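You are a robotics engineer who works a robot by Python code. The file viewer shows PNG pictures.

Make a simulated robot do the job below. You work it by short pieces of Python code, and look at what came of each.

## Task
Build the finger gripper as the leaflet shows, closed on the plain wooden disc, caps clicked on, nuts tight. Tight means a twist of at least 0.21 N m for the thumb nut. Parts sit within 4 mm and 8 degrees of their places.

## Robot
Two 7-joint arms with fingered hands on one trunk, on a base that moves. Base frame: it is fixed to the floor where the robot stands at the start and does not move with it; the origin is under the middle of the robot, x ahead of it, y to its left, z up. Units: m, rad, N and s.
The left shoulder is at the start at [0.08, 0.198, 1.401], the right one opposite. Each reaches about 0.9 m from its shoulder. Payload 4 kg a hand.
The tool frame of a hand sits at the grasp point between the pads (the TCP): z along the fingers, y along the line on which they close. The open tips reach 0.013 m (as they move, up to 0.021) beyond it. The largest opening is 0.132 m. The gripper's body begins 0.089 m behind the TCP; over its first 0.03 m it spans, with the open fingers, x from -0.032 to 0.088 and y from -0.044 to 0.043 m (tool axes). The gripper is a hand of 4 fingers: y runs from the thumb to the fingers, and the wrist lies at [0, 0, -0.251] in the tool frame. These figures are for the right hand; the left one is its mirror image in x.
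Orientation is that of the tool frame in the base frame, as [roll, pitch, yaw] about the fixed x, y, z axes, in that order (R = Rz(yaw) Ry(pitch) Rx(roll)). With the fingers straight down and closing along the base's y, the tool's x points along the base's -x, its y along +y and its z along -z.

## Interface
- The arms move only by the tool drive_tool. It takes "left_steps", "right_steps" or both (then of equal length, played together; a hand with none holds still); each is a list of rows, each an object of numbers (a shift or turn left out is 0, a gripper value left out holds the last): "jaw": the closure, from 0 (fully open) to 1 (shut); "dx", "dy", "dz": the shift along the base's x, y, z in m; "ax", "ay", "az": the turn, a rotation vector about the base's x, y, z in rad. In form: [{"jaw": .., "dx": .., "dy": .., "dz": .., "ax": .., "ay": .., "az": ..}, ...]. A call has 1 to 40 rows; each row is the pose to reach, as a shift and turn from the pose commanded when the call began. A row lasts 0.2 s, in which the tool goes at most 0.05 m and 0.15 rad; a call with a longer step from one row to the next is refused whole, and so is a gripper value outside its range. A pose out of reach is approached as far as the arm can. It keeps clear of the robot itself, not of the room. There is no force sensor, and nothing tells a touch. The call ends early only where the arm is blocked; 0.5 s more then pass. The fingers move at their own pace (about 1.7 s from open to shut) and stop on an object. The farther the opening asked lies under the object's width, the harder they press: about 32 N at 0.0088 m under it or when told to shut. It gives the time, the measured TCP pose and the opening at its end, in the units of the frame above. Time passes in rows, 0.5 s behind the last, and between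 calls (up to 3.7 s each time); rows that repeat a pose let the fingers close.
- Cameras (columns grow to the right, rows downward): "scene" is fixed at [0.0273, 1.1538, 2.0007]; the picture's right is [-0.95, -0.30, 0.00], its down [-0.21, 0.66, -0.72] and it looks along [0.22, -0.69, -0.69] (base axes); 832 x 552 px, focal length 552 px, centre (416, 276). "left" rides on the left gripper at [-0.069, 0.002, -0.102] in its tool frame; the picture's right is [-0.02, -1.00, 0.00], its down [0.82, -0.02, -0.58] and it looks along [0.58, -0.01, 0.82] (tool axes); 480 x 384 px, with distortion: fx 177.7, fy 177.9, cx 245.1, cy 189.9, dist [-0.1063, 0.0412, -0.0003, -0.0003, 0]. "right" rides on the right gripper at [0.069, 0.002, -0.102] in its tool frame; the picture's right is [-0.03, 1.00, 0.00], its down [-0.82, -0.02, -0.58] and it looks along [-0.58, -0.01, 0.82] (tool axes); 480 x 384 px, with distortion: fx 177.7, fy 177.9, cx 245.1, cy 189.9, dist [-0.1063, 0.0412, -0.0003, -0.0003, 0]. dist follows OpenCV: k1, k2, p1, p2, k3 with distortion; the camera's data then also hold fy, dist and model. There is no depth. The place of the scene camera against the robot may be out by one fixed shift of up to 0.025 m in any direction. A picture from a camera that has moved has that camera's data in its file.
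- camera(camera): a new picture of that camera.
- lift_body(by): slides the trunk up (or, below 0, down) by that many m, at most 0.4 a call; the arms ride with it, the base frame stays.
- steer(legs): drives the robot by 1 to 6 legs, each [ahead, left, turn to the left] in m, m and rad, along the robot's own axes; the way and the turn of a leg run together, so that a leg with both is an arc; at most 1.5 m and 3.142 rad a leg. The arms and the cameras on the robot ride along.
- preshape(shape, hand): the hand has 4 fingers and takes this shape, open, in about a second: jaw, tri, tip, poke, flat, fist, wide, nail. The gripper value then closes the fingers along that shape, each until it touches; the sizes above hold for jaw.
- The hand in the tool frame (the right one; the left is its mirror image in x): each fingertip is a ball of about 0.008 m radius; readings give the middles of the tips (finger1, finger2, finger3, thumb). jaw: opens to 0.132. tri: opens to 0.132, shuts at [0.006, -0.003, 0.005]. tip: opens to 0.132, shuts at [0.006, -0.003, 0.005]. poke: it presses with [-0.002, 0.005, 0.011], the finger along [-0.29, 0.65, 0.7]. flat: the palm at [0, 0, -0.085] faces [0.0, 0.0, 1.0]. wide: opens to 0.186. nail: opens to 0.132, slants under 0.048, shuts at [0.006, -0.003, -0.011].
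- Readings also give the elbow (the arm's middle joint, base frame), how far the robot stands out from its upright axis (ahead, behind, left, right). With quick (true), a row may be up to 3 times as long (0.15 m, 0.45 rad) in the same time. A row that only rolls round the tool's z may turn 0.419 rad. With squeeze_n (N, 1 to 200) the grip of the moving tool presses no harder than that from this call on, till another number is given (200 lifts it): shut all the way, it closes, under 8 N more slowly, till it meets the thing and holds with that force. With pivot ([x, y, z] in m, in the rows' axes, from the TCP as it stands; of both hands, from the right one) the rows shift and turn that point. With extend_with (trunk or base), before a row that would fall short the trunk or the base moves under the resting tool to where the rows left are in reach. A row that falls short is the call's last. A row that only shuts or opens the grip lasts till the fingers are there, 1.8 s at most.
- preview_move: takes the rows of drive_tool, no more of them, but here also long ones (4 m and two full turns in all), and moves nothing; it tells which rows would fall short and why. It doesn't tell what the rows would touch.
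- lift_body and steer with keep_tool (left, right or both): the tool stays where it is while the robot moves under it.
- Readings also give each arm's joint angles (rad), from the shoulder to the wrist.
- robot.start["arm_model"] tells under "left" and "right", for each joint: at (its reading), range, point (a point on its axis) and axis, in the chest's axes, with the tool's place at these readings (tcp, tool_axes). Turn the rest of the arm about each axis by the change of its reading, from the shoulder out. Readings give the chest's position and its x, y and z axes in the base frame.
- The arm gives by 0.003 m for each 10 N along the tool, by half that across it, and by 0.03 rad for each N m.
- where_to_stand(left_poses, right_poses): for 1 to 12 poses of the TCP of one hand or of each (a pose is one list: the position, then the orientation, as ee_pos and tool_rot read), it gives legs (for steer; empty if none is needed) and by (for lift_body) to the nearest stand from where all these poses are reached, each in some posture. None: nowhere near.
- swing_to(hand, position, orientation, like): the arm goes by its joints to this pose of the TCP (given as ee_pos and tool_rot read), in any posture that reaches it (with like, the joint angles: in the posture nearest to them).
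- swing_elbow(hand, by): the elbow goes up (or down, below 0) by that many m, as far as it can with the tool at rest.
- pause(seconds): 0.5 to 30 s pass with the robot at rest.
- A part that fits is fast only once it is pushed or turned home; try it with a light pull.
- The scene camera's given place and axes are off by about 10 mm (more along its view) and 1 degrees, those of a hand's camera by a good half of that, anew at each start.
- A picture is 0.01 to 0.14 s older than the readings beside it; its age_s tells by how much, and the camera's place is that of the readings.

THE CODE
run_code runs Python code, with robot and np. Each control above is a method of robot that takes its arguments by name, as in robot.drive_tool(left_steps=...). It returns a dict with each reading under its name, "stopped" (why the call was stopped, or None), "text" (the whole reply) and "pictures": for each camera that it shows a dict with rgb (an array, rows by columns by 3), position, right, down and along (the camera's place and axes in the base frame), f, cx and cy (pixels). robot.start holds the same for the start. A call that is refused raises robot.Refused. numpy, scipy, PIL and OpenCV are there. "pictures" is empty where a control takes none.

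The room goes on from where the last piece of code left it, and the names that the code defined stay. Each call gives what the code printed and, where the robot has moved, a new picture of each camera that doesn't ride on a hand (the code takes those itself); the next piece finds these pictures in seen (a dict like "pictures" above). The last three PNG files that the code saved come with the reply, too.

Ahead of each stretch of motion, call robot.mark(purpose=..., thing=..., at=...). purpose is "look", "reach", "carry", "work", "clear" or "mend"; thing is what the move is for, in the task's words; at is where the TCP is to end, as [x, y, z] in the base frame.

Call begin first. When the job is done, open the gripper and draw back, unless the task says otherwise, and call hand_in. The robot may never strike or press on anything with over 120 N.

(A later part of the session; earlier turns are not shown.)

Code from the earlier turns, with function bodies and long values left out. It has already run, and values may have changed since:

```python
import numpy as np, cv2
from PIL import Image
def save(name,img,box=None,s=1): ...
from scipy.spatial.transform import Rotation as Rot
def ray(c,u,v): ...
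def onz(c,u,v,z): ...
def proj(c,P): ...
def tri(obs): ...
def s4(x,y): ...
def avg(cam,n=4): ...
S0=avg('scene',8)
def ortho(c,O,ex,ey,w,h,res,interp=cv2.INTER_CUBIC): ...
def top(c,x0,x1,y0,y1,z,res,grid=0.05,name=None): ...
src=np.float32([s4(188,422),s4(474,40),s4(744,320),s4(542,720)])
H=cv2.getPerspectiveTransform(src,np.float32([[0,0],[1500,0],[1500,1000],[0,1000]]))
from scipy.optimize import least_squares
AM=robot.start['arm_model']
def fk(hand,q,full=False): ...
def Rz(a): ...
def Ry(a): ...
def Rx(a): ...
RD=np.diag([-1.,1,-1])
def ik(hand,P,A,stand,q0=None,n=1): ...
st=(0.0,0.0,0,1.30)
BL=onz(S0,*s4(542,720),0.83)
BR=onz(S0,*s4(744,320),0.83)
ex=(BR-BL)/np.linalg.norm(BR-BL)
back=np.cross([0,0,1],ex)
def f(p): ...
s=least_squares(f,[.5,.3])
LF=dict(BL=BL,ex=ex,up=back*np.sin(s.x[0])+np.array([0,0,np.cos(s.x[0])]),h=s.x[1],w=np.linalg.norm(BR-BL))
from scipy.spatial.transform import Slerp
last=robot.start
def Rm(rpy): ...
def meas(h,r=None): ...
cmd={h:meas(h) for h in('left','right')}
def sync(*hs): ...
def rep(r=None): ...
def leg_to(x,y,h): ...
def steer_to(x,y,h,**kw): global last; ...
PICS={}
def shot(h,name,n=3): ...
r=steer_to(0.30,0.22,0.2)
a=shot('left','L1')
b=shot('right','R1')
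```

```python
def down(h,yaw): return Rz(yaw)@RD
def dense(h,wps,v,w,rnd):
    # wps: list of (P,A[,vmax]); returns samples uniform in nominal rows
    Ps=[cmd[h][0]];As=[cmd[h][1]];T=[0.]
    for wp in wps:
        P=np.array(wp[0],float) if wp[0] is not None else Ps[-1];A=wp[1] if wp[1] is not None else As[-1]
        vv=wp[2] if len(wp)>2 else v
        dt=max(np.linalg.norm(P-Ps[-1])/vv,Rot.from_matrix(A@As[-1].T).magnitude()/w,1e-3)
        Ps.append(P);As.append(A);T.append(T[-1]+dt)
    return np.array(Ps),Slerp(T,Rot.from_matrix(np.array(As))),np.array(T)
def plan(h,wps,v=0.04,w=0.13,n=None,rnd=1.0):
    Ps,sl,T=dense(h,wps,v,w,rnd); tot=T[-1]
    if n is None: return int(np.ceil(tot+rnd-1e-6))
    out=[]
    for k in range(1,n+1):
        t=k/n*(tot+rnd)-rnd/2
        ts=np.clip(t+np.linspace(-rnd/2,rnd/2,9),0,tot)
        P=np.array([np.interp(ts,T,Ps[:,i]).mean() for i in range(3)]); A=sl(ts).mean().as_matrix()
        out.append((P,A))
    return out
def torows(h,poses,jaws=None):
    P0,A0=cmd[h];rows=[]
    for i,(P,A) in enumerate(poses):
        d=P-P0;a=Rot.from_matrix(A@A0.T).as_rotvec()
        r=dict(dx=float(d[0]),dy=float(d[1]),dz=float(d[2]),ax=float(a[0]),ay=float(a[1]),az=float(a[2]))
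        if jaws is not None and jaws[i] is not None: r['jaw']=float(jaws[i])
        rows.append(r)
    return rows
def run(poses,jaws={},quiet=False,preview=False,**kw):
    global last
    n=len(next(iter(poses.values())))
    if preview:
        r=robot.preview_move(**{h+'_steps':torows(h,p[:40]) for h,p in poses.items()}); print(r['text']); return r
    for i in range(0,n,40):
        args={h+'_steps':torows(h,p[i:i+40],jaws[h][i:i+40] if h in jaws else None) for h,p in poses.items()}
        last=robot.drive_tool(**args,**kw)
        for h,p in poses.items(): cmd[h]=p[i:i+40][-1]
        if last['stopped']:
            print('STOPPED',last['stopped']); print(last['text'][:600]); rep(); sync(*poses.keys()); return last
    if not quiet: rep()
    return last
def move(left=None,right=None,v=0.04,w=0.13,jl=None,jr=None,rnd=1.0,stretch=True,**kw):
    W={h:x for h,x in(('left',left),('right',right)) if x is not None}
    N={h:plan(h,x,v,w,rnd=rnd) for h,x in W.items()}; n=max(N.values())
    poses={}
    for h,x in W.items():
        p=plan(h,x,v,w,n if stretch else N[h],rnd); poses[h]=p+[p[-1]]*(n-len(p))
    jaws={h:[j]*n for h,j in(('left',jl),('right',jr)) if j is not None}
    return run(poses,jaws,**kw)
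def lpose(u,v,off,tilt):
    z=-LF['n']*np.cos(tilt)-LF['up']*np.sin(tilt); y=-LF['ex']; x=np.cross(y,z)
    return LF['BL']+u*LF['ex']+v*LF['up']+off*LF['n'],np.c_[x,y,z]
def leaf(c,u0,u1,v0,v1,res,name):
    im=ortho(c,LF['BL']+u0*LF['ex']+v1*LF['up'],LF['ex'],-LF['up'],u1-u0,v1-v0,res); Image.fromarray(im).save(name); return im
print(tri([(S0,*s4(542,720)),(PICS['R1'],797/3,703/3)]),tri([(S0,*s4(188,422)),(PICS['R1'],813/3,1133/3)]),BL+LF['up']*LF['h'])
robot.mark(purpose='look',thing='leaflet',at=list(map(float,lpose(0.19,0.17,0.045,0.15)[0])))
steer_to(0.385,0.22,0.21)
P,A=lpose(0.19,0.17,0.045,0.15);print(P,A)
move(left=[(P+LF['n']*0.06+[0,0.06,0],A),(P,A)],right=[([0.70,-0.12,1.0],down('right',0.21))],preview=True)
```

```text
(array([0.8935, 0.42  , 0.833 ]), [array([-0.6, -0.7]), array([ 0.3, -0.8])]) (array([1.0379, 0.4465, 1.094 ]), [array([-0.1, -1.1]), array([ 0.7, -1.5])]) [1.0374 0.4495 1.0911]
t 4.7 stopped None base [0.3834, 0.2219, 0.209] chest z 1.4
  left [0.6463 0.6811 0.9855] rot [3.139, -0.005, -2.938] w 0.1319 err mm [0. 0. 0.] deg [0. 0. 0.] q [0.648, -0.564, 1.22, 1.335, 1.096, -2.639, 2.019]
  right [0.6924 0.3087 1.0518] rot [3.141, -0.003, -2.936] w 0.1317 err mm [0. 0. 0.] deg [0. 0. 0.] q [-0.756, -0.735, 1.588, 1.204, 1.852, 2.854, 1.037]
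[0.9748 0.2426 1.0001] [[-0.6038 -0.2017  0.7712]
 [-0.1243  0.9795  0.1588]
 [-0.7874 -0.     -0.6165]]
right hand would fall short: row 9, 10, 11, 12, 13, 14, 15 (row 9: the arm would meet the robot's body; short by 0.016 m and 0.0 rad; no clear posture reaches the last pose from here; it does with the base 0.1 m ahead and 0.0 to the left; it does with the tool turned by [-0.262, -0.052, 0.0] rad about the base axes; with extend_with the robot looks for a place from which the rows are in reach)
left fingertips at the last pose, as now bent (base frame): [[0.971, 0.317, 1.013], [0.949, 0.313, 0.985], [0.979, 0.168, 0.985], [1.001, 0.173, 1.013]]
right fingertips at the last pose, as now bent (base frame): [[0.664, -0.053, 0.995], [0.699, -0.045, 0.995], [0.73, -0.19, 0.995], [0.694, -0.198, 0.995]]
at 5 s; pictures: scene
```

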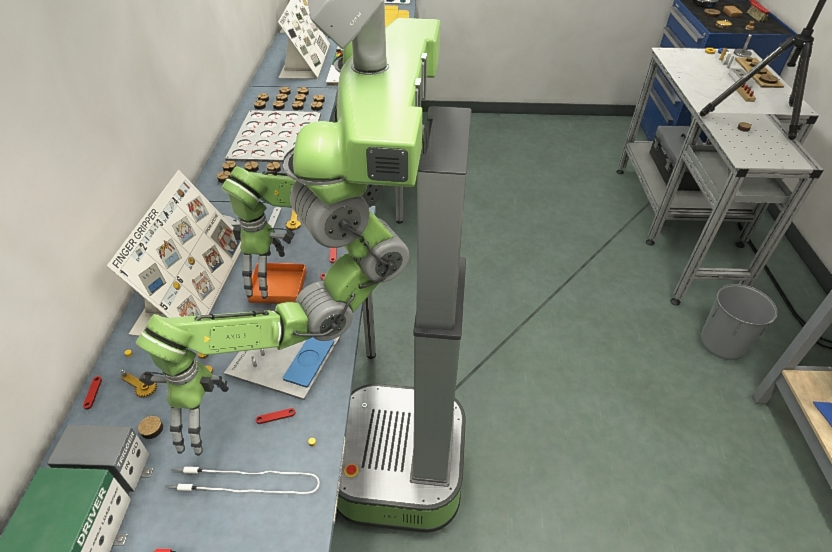

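```python
shot('left','L2');shot('right','R2')
args=dict(left=[(P+LF['n']*0.06+[0,0.06,0],A),(P,A)],right=[([0.79,0.10,1.03],down('right',0.1)),([0.82,-0.13,0.97],down('right',0.0))],stretch=False)
r=move(**args,preview=True)
if 'short' not in r['text']:
    move(**args)
    c=shot('left','LF1',6);save('l.png',c['rgb'],None,2);leaf(c,0.0,0.42,0.13,0.29,0.00027,'a.png')
    b=shot('right','R3');save('r.png',b['rgb'],None,3)
```

```text
right hand would fall short: row 8, 9, 10, 11, 12, 13, 14, 15 (row 8: the arm would meet the robot's body; short by 0.032 m and 0.017 rad; another posture of the arm reaches the last pose; with extend_with the robot looks for a place from which the rows are in reach)
left fingertips at the last pose, as now bent (base frame): [[0.971, 0.317, 1.013], [0.949, 0.313, 0.985], [0.979, 0.168, 0.985], [1.001, 0.173, 1.013]]
right fingertips at the last pose, as now bent (base frame): [[0.799, -0.057, 0.965], [0.835, -0.057, 0.965], [0.834, -0.205, 0.965], [0.798, -0.205, 0.965]]
at 5 s; pictures: scene
```

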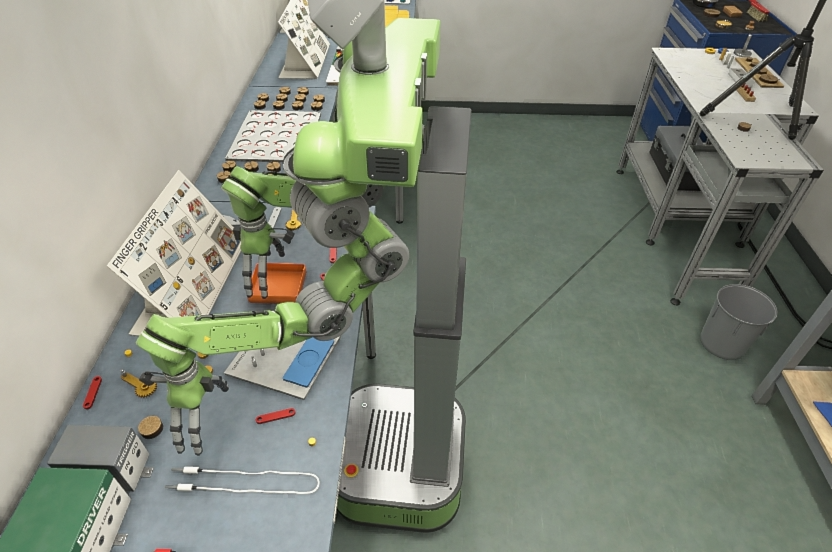

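```python
def pv(**k):
    import io,contextlib
    with contextlib.redirect_stdout(io.StringIO()): r=move(preview=True,**k)
    return ' | '.join(l for l in r['text'].split('\n') if 'fingertips' not in l)
for wp in [[([0.85,0.15,1.03],down('right',0.2)),([0.88,-0.13,0.97],down('right',0.2))],
           [([0.80,0.15,0.97],down('right',0.2)),([0.84,-0.13,0.95],down('right',0.2))],
           [([0.79,0.10,1.03],down('right',0.2))],
           [([0.79,0.05,1.0],down('right',0.2))],
           [([0.79,0.15,0.95],down('right',0.2)),([0.72,-0.19,0.9],down('right',0.2))],
           [([0.79,0.10,1.03],down('right',0.4)),([0.82,-0.13,0.97],down('right',0.6))]]:
    print([w[0] for w in wp],pv(right=wp))
print(robot.preview_move(right_steps=[dict(dx=0.1,dy=-0.1)]).keys())
```

```text
[[0.85, 0.15, 1.03], [0.88, -0.13, 0.97]] every row is in reach
[[0.8, 0.15, 0.97], [0.84, -0.13, 0.95]] right hand would fall short: row 9 (row 9: the arm would meet the robot's body; short by 0.032 m and 0.0 rad; another posture of the arm reaches the last pose; with extend_with the robot looks for a place from which the rows are in reach)
[[0.79, 0.1, 1.03]] every row is in reach
[[0.79, 0.05, 1.0]] right hand would fall short: row 8, 9 (row 8: the arm would meet the robot's body; short by 0.006 m and 0.0 rad; no clear posture reaches the last pose from here; it does with the base 0.0 m ahead and 0.1 to the left; it does with the tool turned by [-0.262, -0.052, 0.0] rad about the base axes; with extend_with the robot looks for a place from which the rows are in reach)
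[[0.79, 0.15, 0.95], [0.72, -0.19, 0.9]] right hand would fall short: row 9 (row 9: the arm would meet the robot's body; short by 0.021 m and 0.0 rad; another posture of the arm reaches the last pose; with extend_with the robot looks for a place from which the rows are in reach)
[[0.79, 0.1, 1.03], [0.82, -0.13, 0.97]] right hand would fall short: row 8, 9, 10, 11, 12, 13 (row 8: the arm would meet the robot's body; short by 0.032 m and 0.035 rad; another posture of the arm reaches the last pose; with extend_with the robot looks for a place from which the rows are in reach)
dict_keys(['stopped', 'text', 'every row is in reach', 'right fingertips at the last pose, as now bent (base frame)', 'pictures'])
at 5 s; pictures: scene
```

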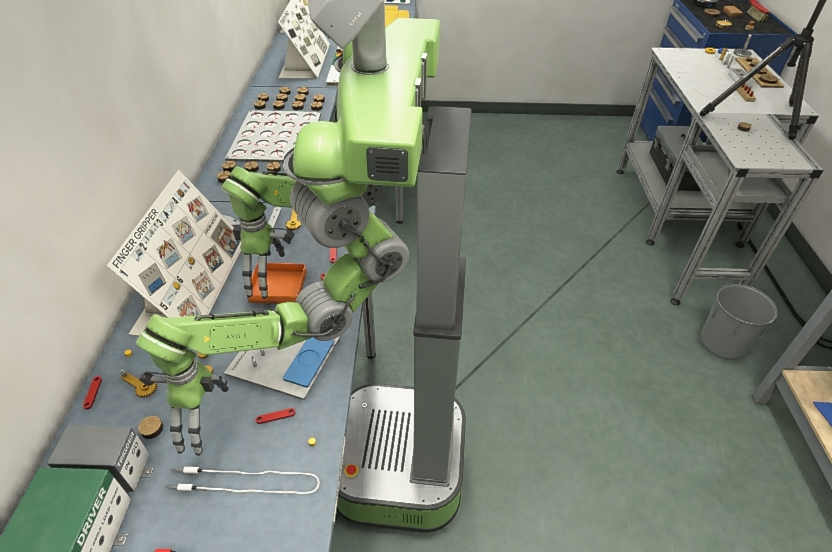

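```python
args=dict(left=[(P+LF['n']*0.06+[0,0.06,0],A),(P,A)],right=[([0.85,0.15,1.03],down('right',0.2)),([0.88,-0.10,0.98],down('right',0.1)),([0.84,-0.21,0.96],down('right',0.3))],stretch=False)
t=pv(**args);print(t)
if 'short' not in t:
    move(**args)
    c=shot('left','LF1',6);save('l.png',c['rgb'],None,2);leaf(c,0.0,0.42,0.13,0.29,0.00027,'a.png')
    b=shot('right','R3');save('r.png',b['rgb'],None,3)
```

```text
every row is in reach
STOPPED stopped in row 5 (left hand): the arm was blocked (arm near the robot's body); the commanded pose is now the measured one
time_s: 6.0
left_ee_pos: [0.6958, 0.61, 0.9936]
left_tool_rot: [3.139, 0.165, -2.936]
left_width: 0.1319
left_shape: jaw
left_fingertips: [[-0.018, 0.0738, 0.0049], [0.018, 0.0735, 0.0046], [0.0175, -0.0738, 0.0042], [-0.0184, -0.0743, 0.0051]]
left_joint angles: [0.424, -0.724, 1.204, 1.546, 0.965, -2.386, 2.072]
left_elbow: [0.4197, 0.4293, 1.1399]
right_ee_pos: [0.7469, 0.2484, 1.0428]
right_tool_rot: [3.135, -0.008, -2.937]
right_width: 0.1317
right_shape: jaw
right_fingertips: [[0.018, 0.074, 0.0053], [-0.018, 0.0739, 0.0051], [-0.0185, -0.0733, 0.0055], [0.0179, -0.0744, 0.0051]]
right_j
t 6.0 stopped stopped in row 5 (left hand): the arm was blocked (arm near the robot's body); the commanded pose is now the measured one base [0.383, 0.2218, 0.209] chest z 1.3969
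  left [0.6958 0.61   0.9936] rot [3.139, 0.165, -2.936] w 0.1319 err mm [-279.   367.4   -6.5] deg [-8.49 41.63  0.22] q [0.424, -0.724, 1.204, 1.546, 0.965, -2.386, 2.072]
  right [0.7469 0.2484 1.0428] rot [3.135, -0.008, -2.937] w 0.1317 err mm [-93.1 458.4  82.8] deg [ 0.25  0.54 -5.47] q [-0.485, -0.766, 1.592, 1.215, 1.922, 2.791, 0.831]
at 6 s; pictures: scene, l.png, a.png, r.png
```

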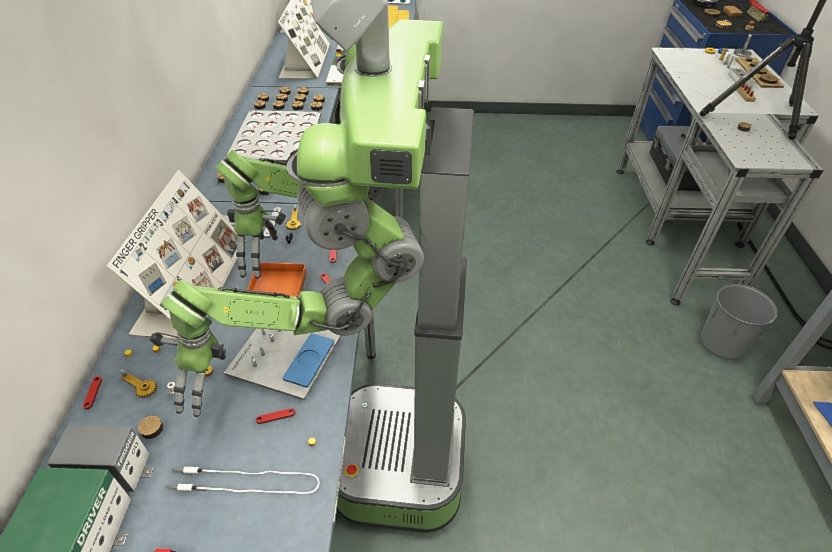

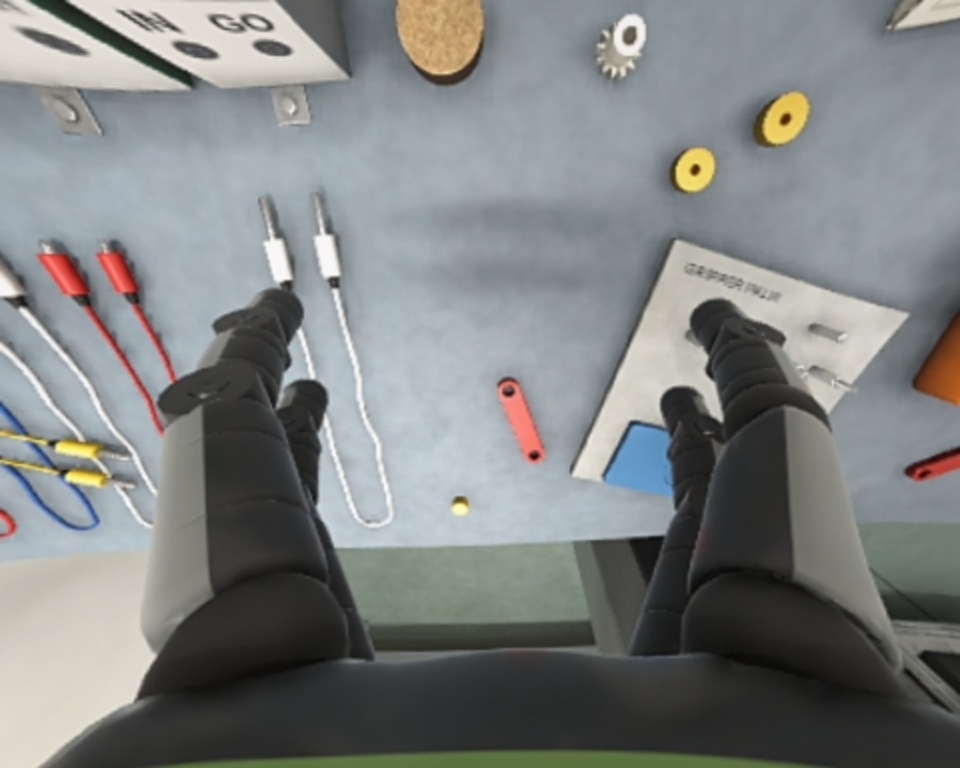

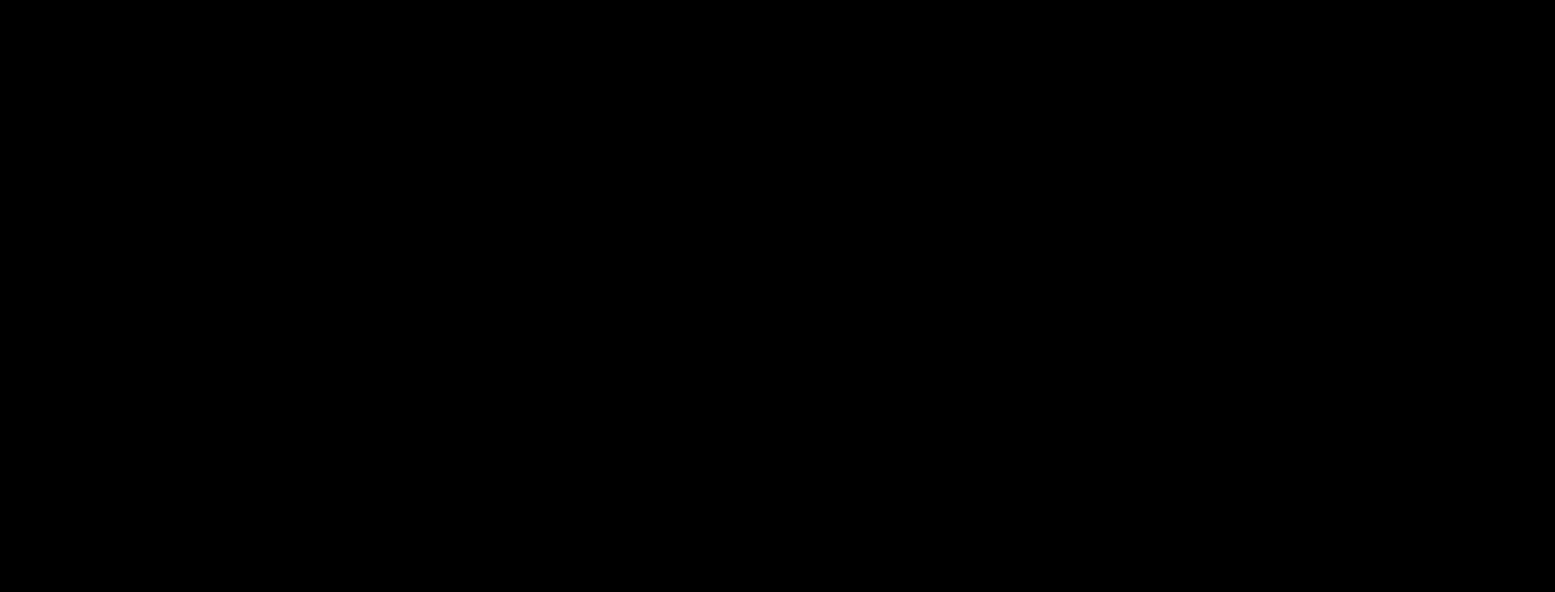

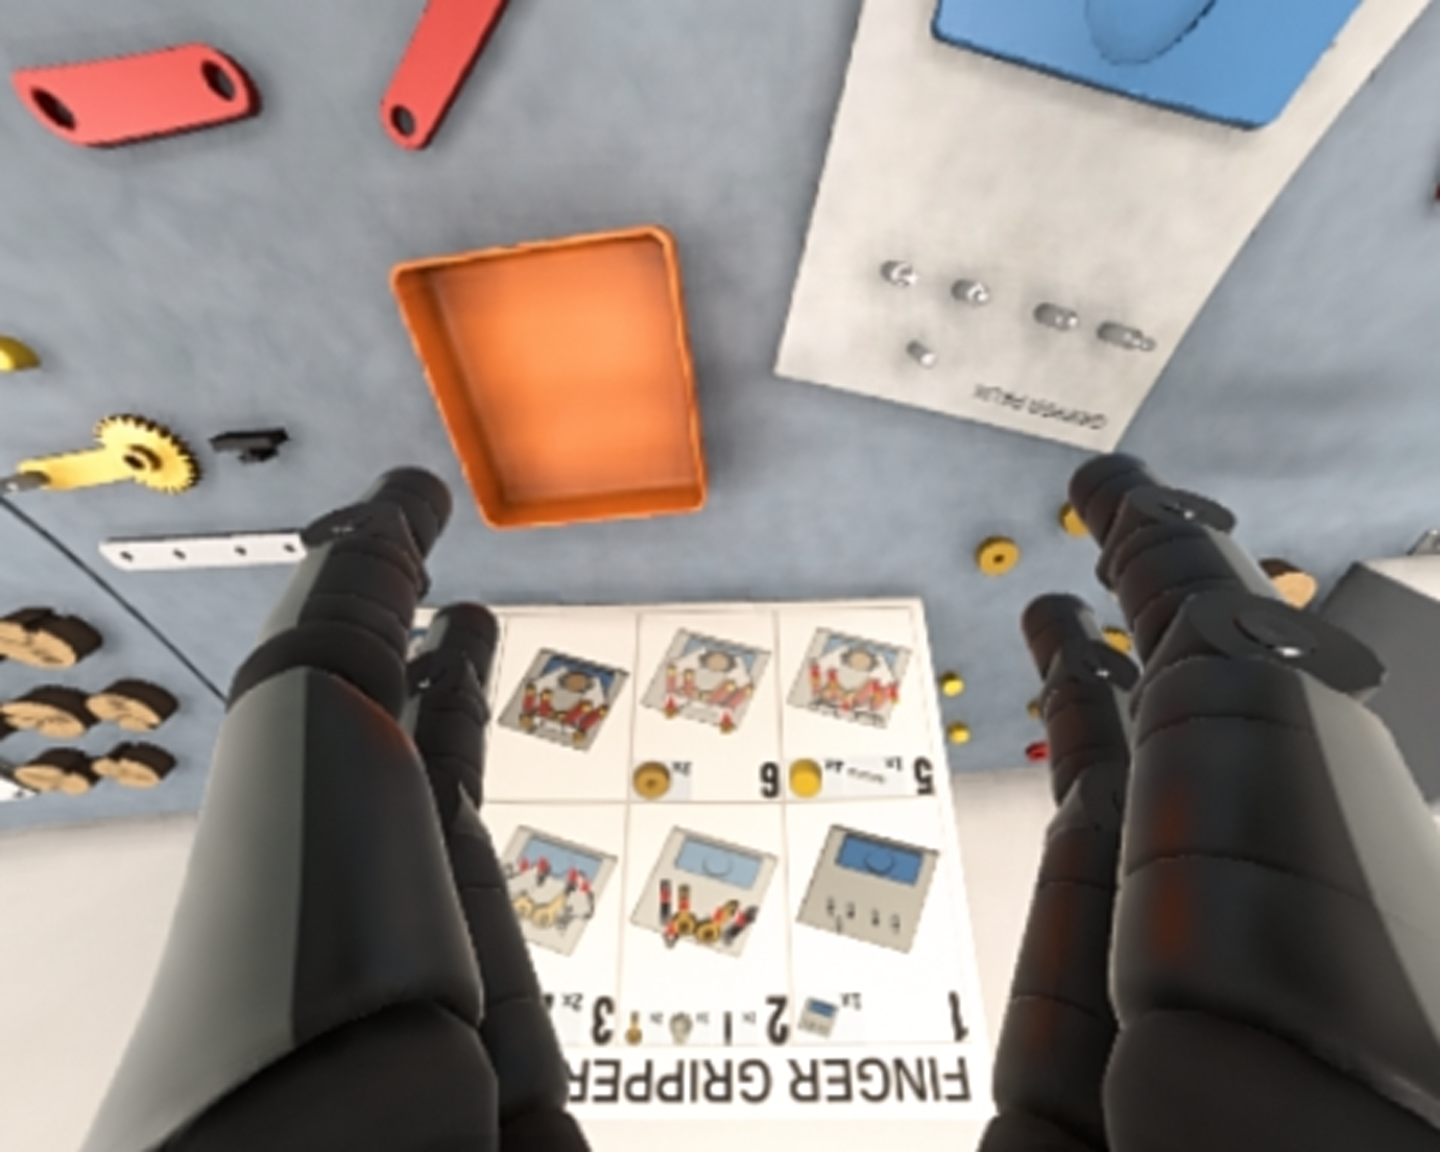

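```python
PICS['L3']=PICS.pop('LF1')
def pitched(yaw,p): return Rz(yaw)@Ry(-p)@RD
args=dict(left=[([0.83,0.58,1.0],pitched(0.2,0.17)),([0.88,0.38,1.02],pitched(0.2,0.33)),(P+LF['n']*0.04+[0,0.01,0],A),(P,A)],right=[([0.85,0.15,1.03],down('right',0.2)),([0.89,-0.10,0.98],down('right',0.1)),([0.87,-0.21,0.96],down('right',0.3))],stretch=False)
t=pv(**args);print(t)
if 'short' not in t:
    move(**args)
    c=shot('left','LF1',6);save('l.png',c['rgb'],None,2);leaf(c,0.0,0.42,0.13,0.29,0.00027,'a.png')
    b=shot('right','R4');save('r.png',b['rgb'],None,3)
```

```text
every row is in reach
t 10.4 stopped None base [0.383, 0.2218, 0.209] chest z 1.3954
  left [0.9748 0.2409 0.9991] rot [3.135, 0.905, -2.945] w 0.1319 err mm [ 0.  -1.7 -1. ] deg [ 0.21  0.13 -0.07] q [-0.771, -0.103, 0.794, 1.107, -0.264, -1.354, 2.789]
  right [ 0.8698 -0.2102  0.9625] rot [3.14, 0.002, -2.841] w 0.1317 err mm [-0.2 -0.2  2.5] deg [ 0.12 -0.08  0.03] q [0.806, -0.168, 1.257, 0.698, 2.342, 2.239, -0.133]
at 10 s; pictures: scene, l.png, a.png, r.png
```

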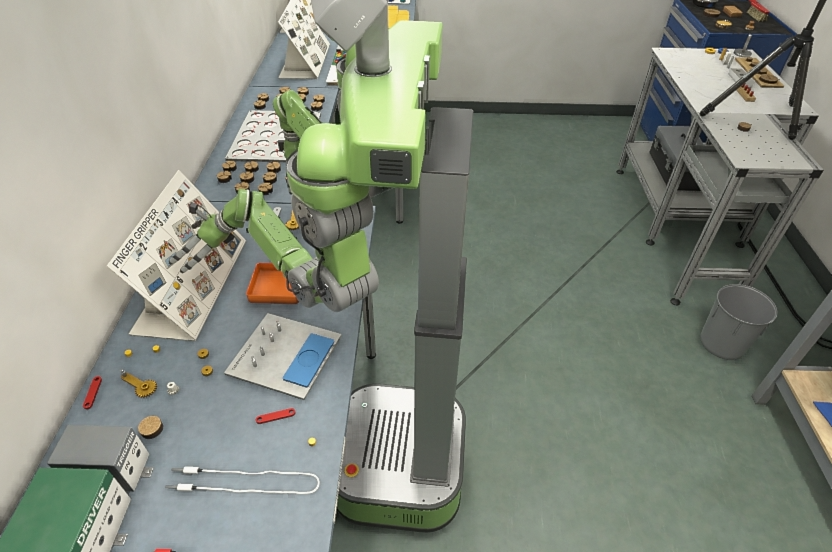

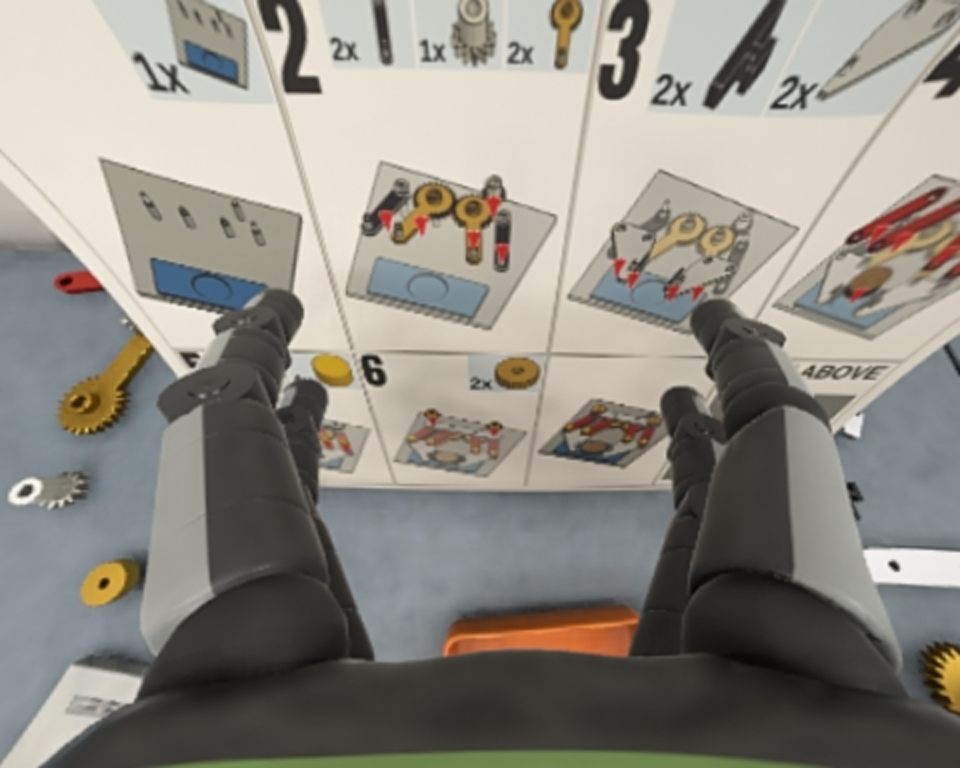

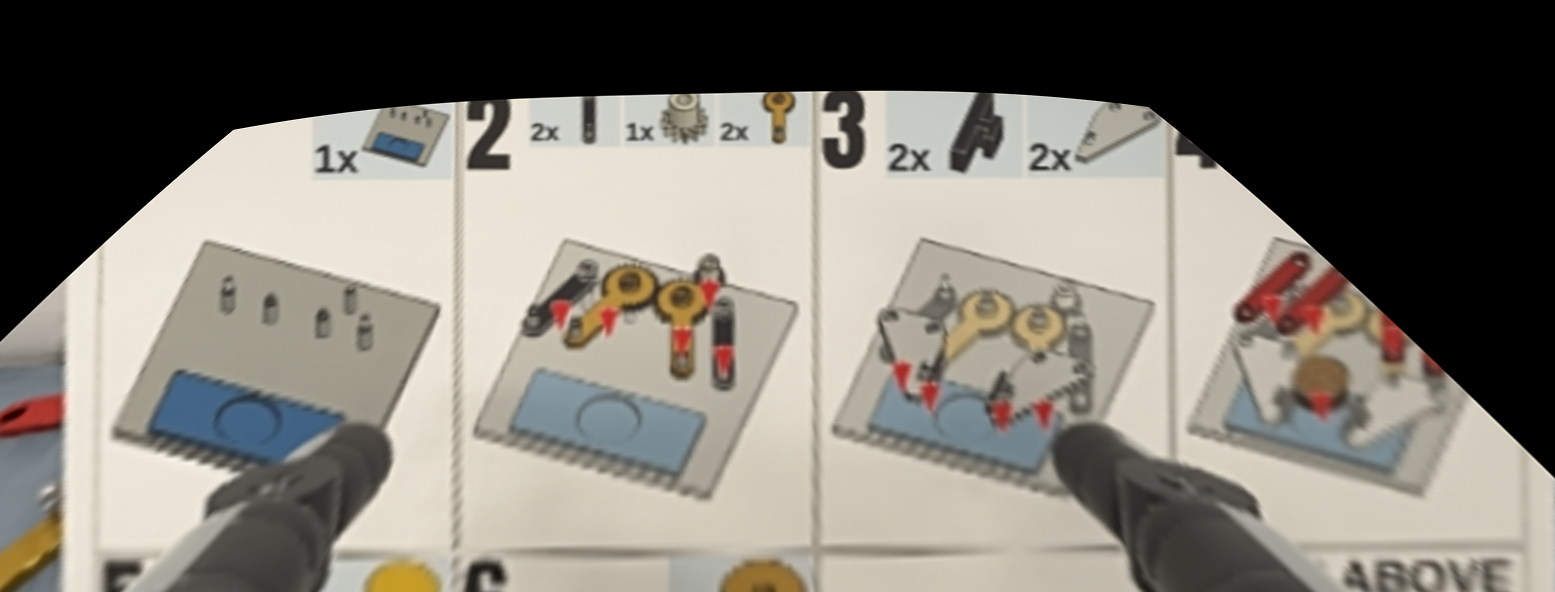

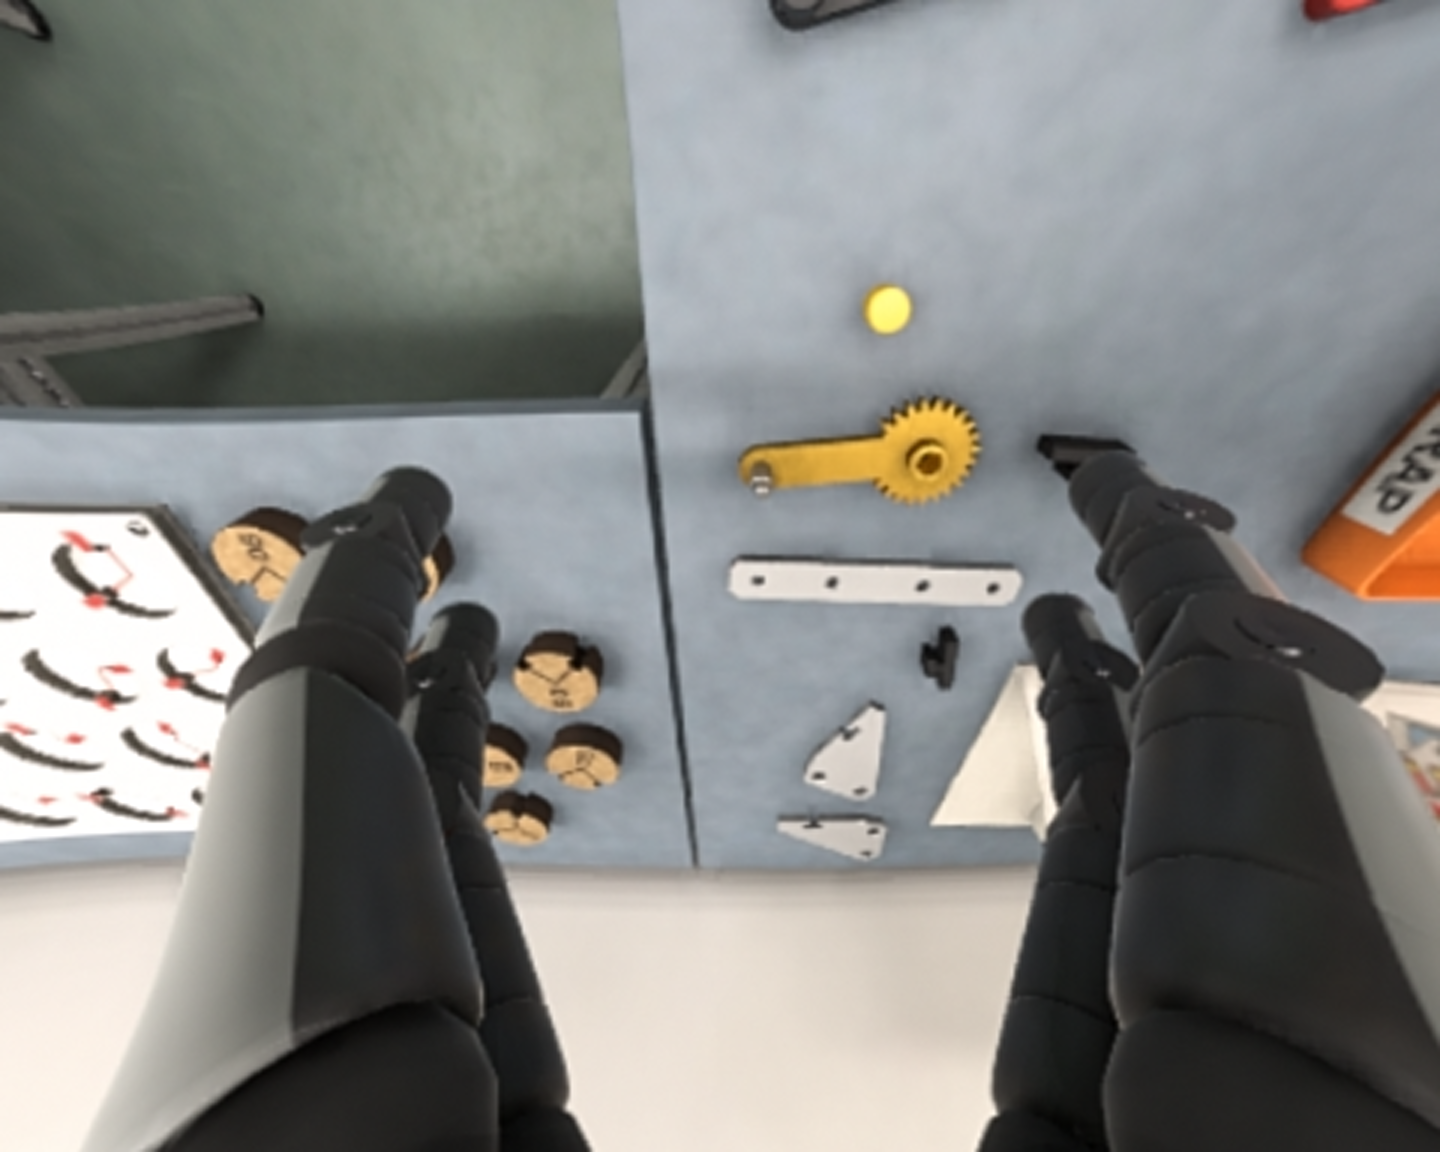

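```python
leaf(PICS['LF1'],0.125,0.315,0.15,0.27,0.00013,'b.png')
P,A=lpose(0.30,0.155,0.032,0.3)
A=Rot.from_rotvec(LF['up']*-0.15).as_matrix()@A
args=dict(left=[(P,A)],v=0.03)
t=pv(**args);print(t)
if 'short' not in t:
    move(**args)
    c=shot('left','LF2',6);save('l.png',c['rgb'],None,2);leaf(c,0.22,0.42,0.14,0.27,0.00013,'a.png')
```

```text
every row is in reach
t 11.9 stopped None base [0.383, 0.2218, 0.209] chest z 1.3953
  left [1.001  0.1344 0.9804] rot [-3.049, 0.76, -2.997] w 0.1319 err mm [ 0.2 -1.2 -0.3] deg [ 0.38 -0.02  0.49] q [-0.838, 0.227, 0.672, 0.817, -0.119, -1.302, 2.756]
  right [ 0.8701 -0.2104  0.9624] rot [3.14, 0.002, -2.841] w 0.1317 err mm [ 0.1 -0.4  2.4] deg [ 0.12 -0.08  0.03] q [0.806, -0.169, 1.258, 0.7, 2.342, 2.239, -0.133]
at 12 s; pictures: scene, b.png, l.png, a.png
```

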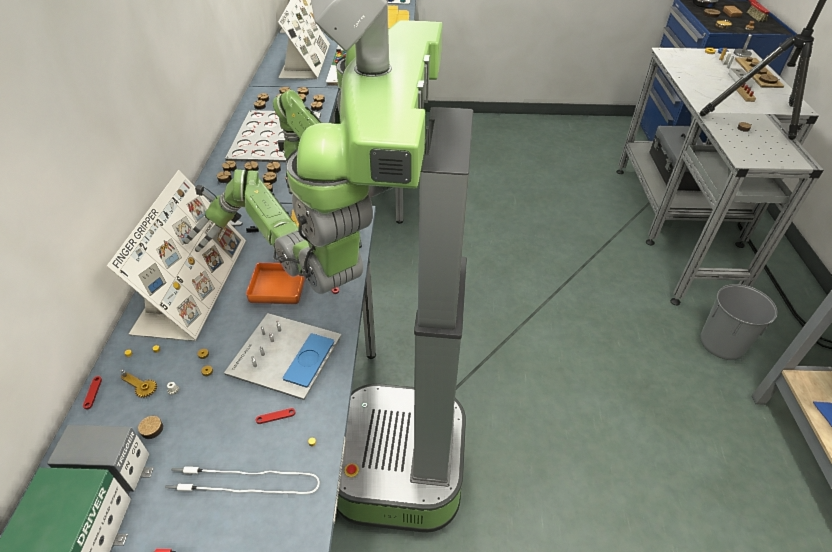

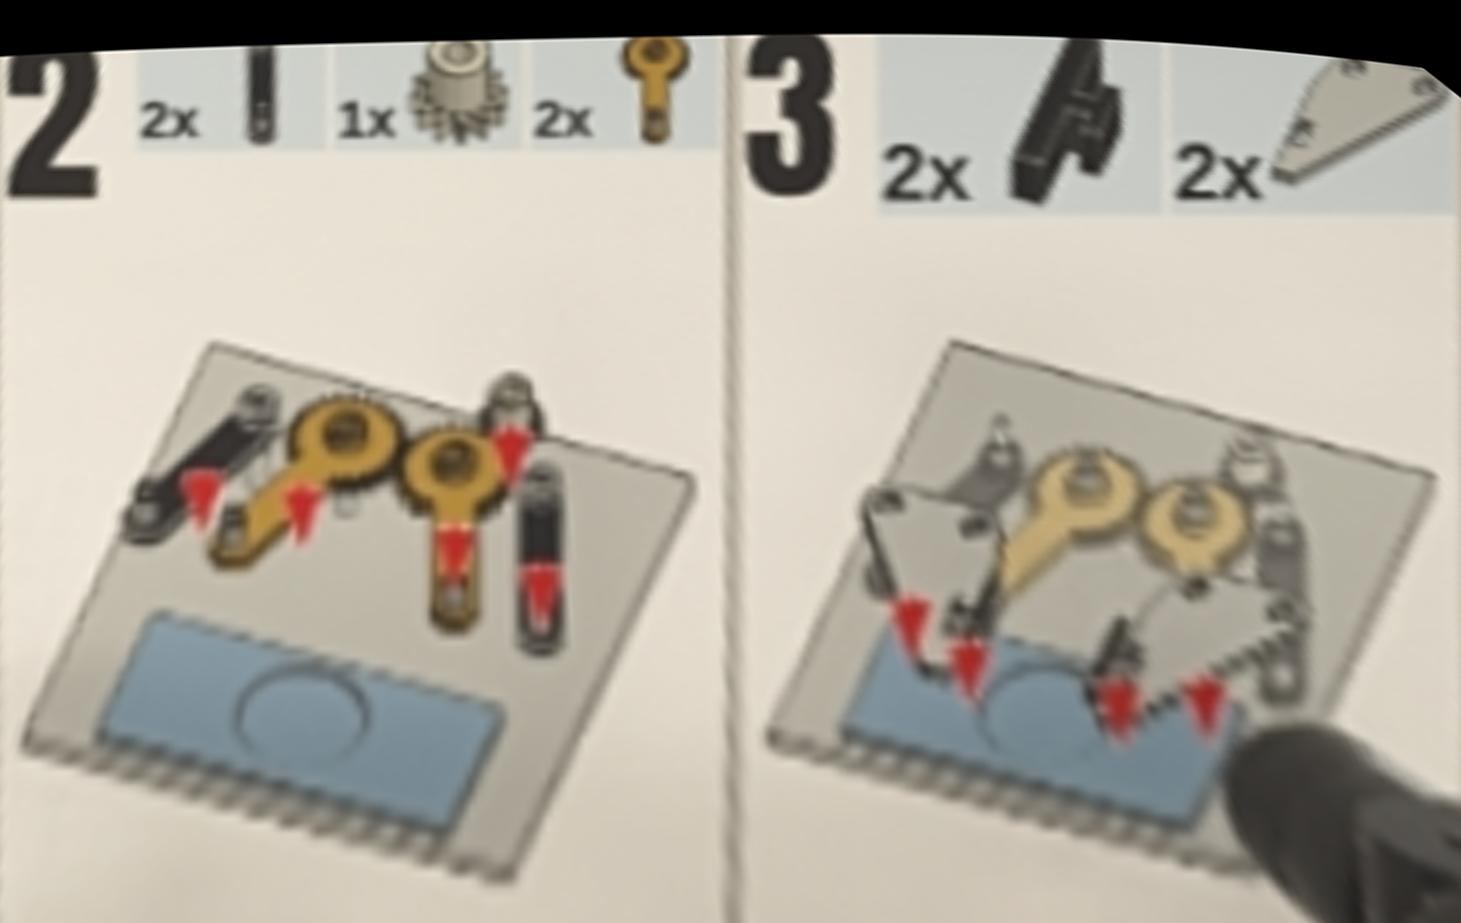

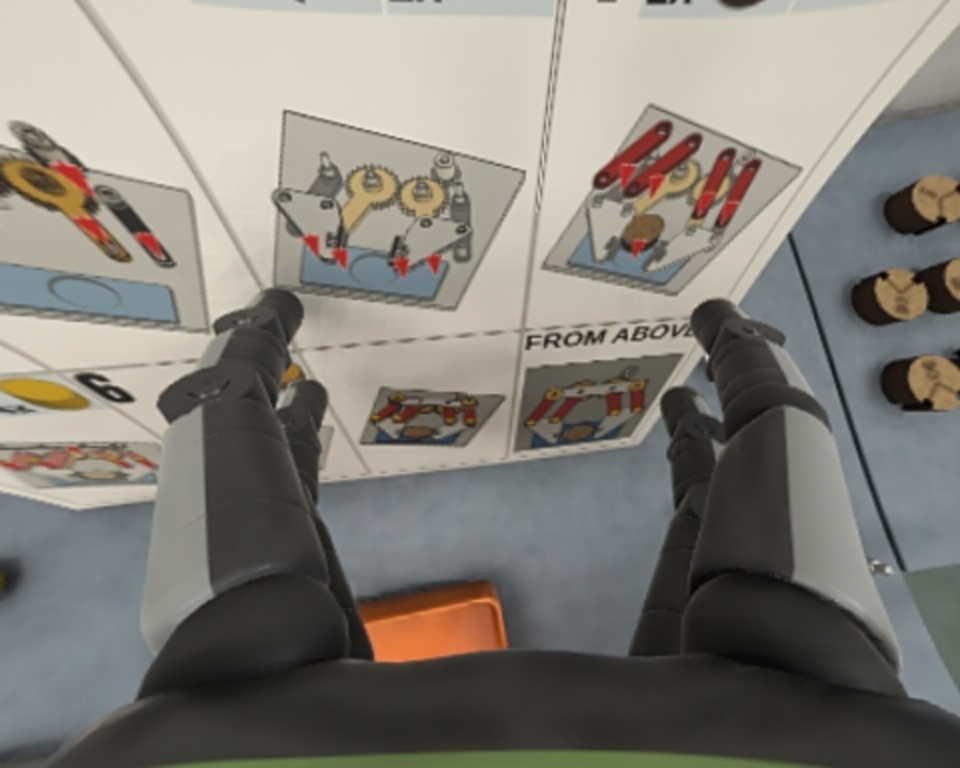

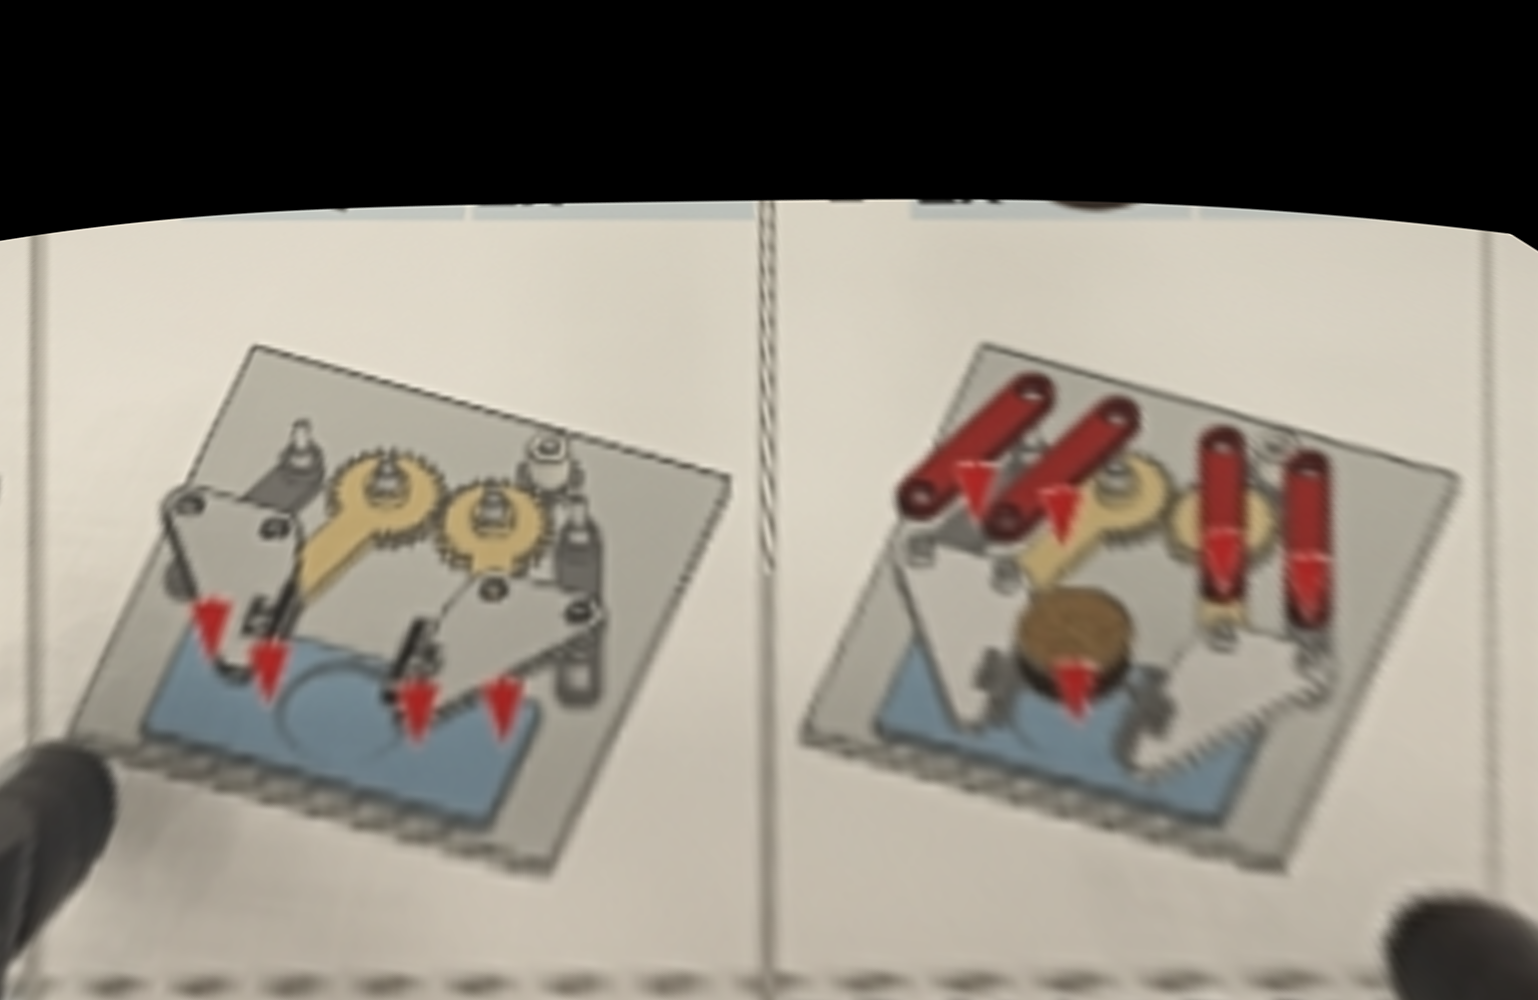

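```python
P,A=lpose(0.325,0.052,0.033,0.33)
A=Rot.from_rotvec(LF['up']*-0.15).as_matrix()@A
args=dict(left=[(P,A)],v=0.03)
t=pv(**args);print(t)
if 'short' not in t:
    move(**args)
    c=shot('left','LF3',6);save('l.png',c['rgb'],None,2);leaf(c,0.22,0.42,0.0,0.13,0.00013,'a.png');leaf(c,0.315,0.415,0.005,0.115,0.00009,'b.png')
```

```text
every row is in reach
t 13.2 stopped None base [0.383, 0.2218, 0.209] chest z 1.3953
  left [0.9543 0.0981 0.8908] rot [-3.048, 0.733, -3.004] w 0.1319 err mm [-1.1 -2.6 -0.7] deg [ 0.25 -0.2   0.17] q [-0.941, 0.26, 0.511, 0.723, -0.258, -1.152, 2.922]
  right [ 0.87   -0.2106  0.9625] rot [3.14, 0.002, -2.841] w 0.1317 err mm [ 0.  -0.6  2.5] deg [ 0.12 -0.08  0.03] q [0.806, -0.169, 1.258, 0.7, 2.342, 2.239, -0.131]
at 13 s; pictures: scene, l.png, a.png, b.png
```

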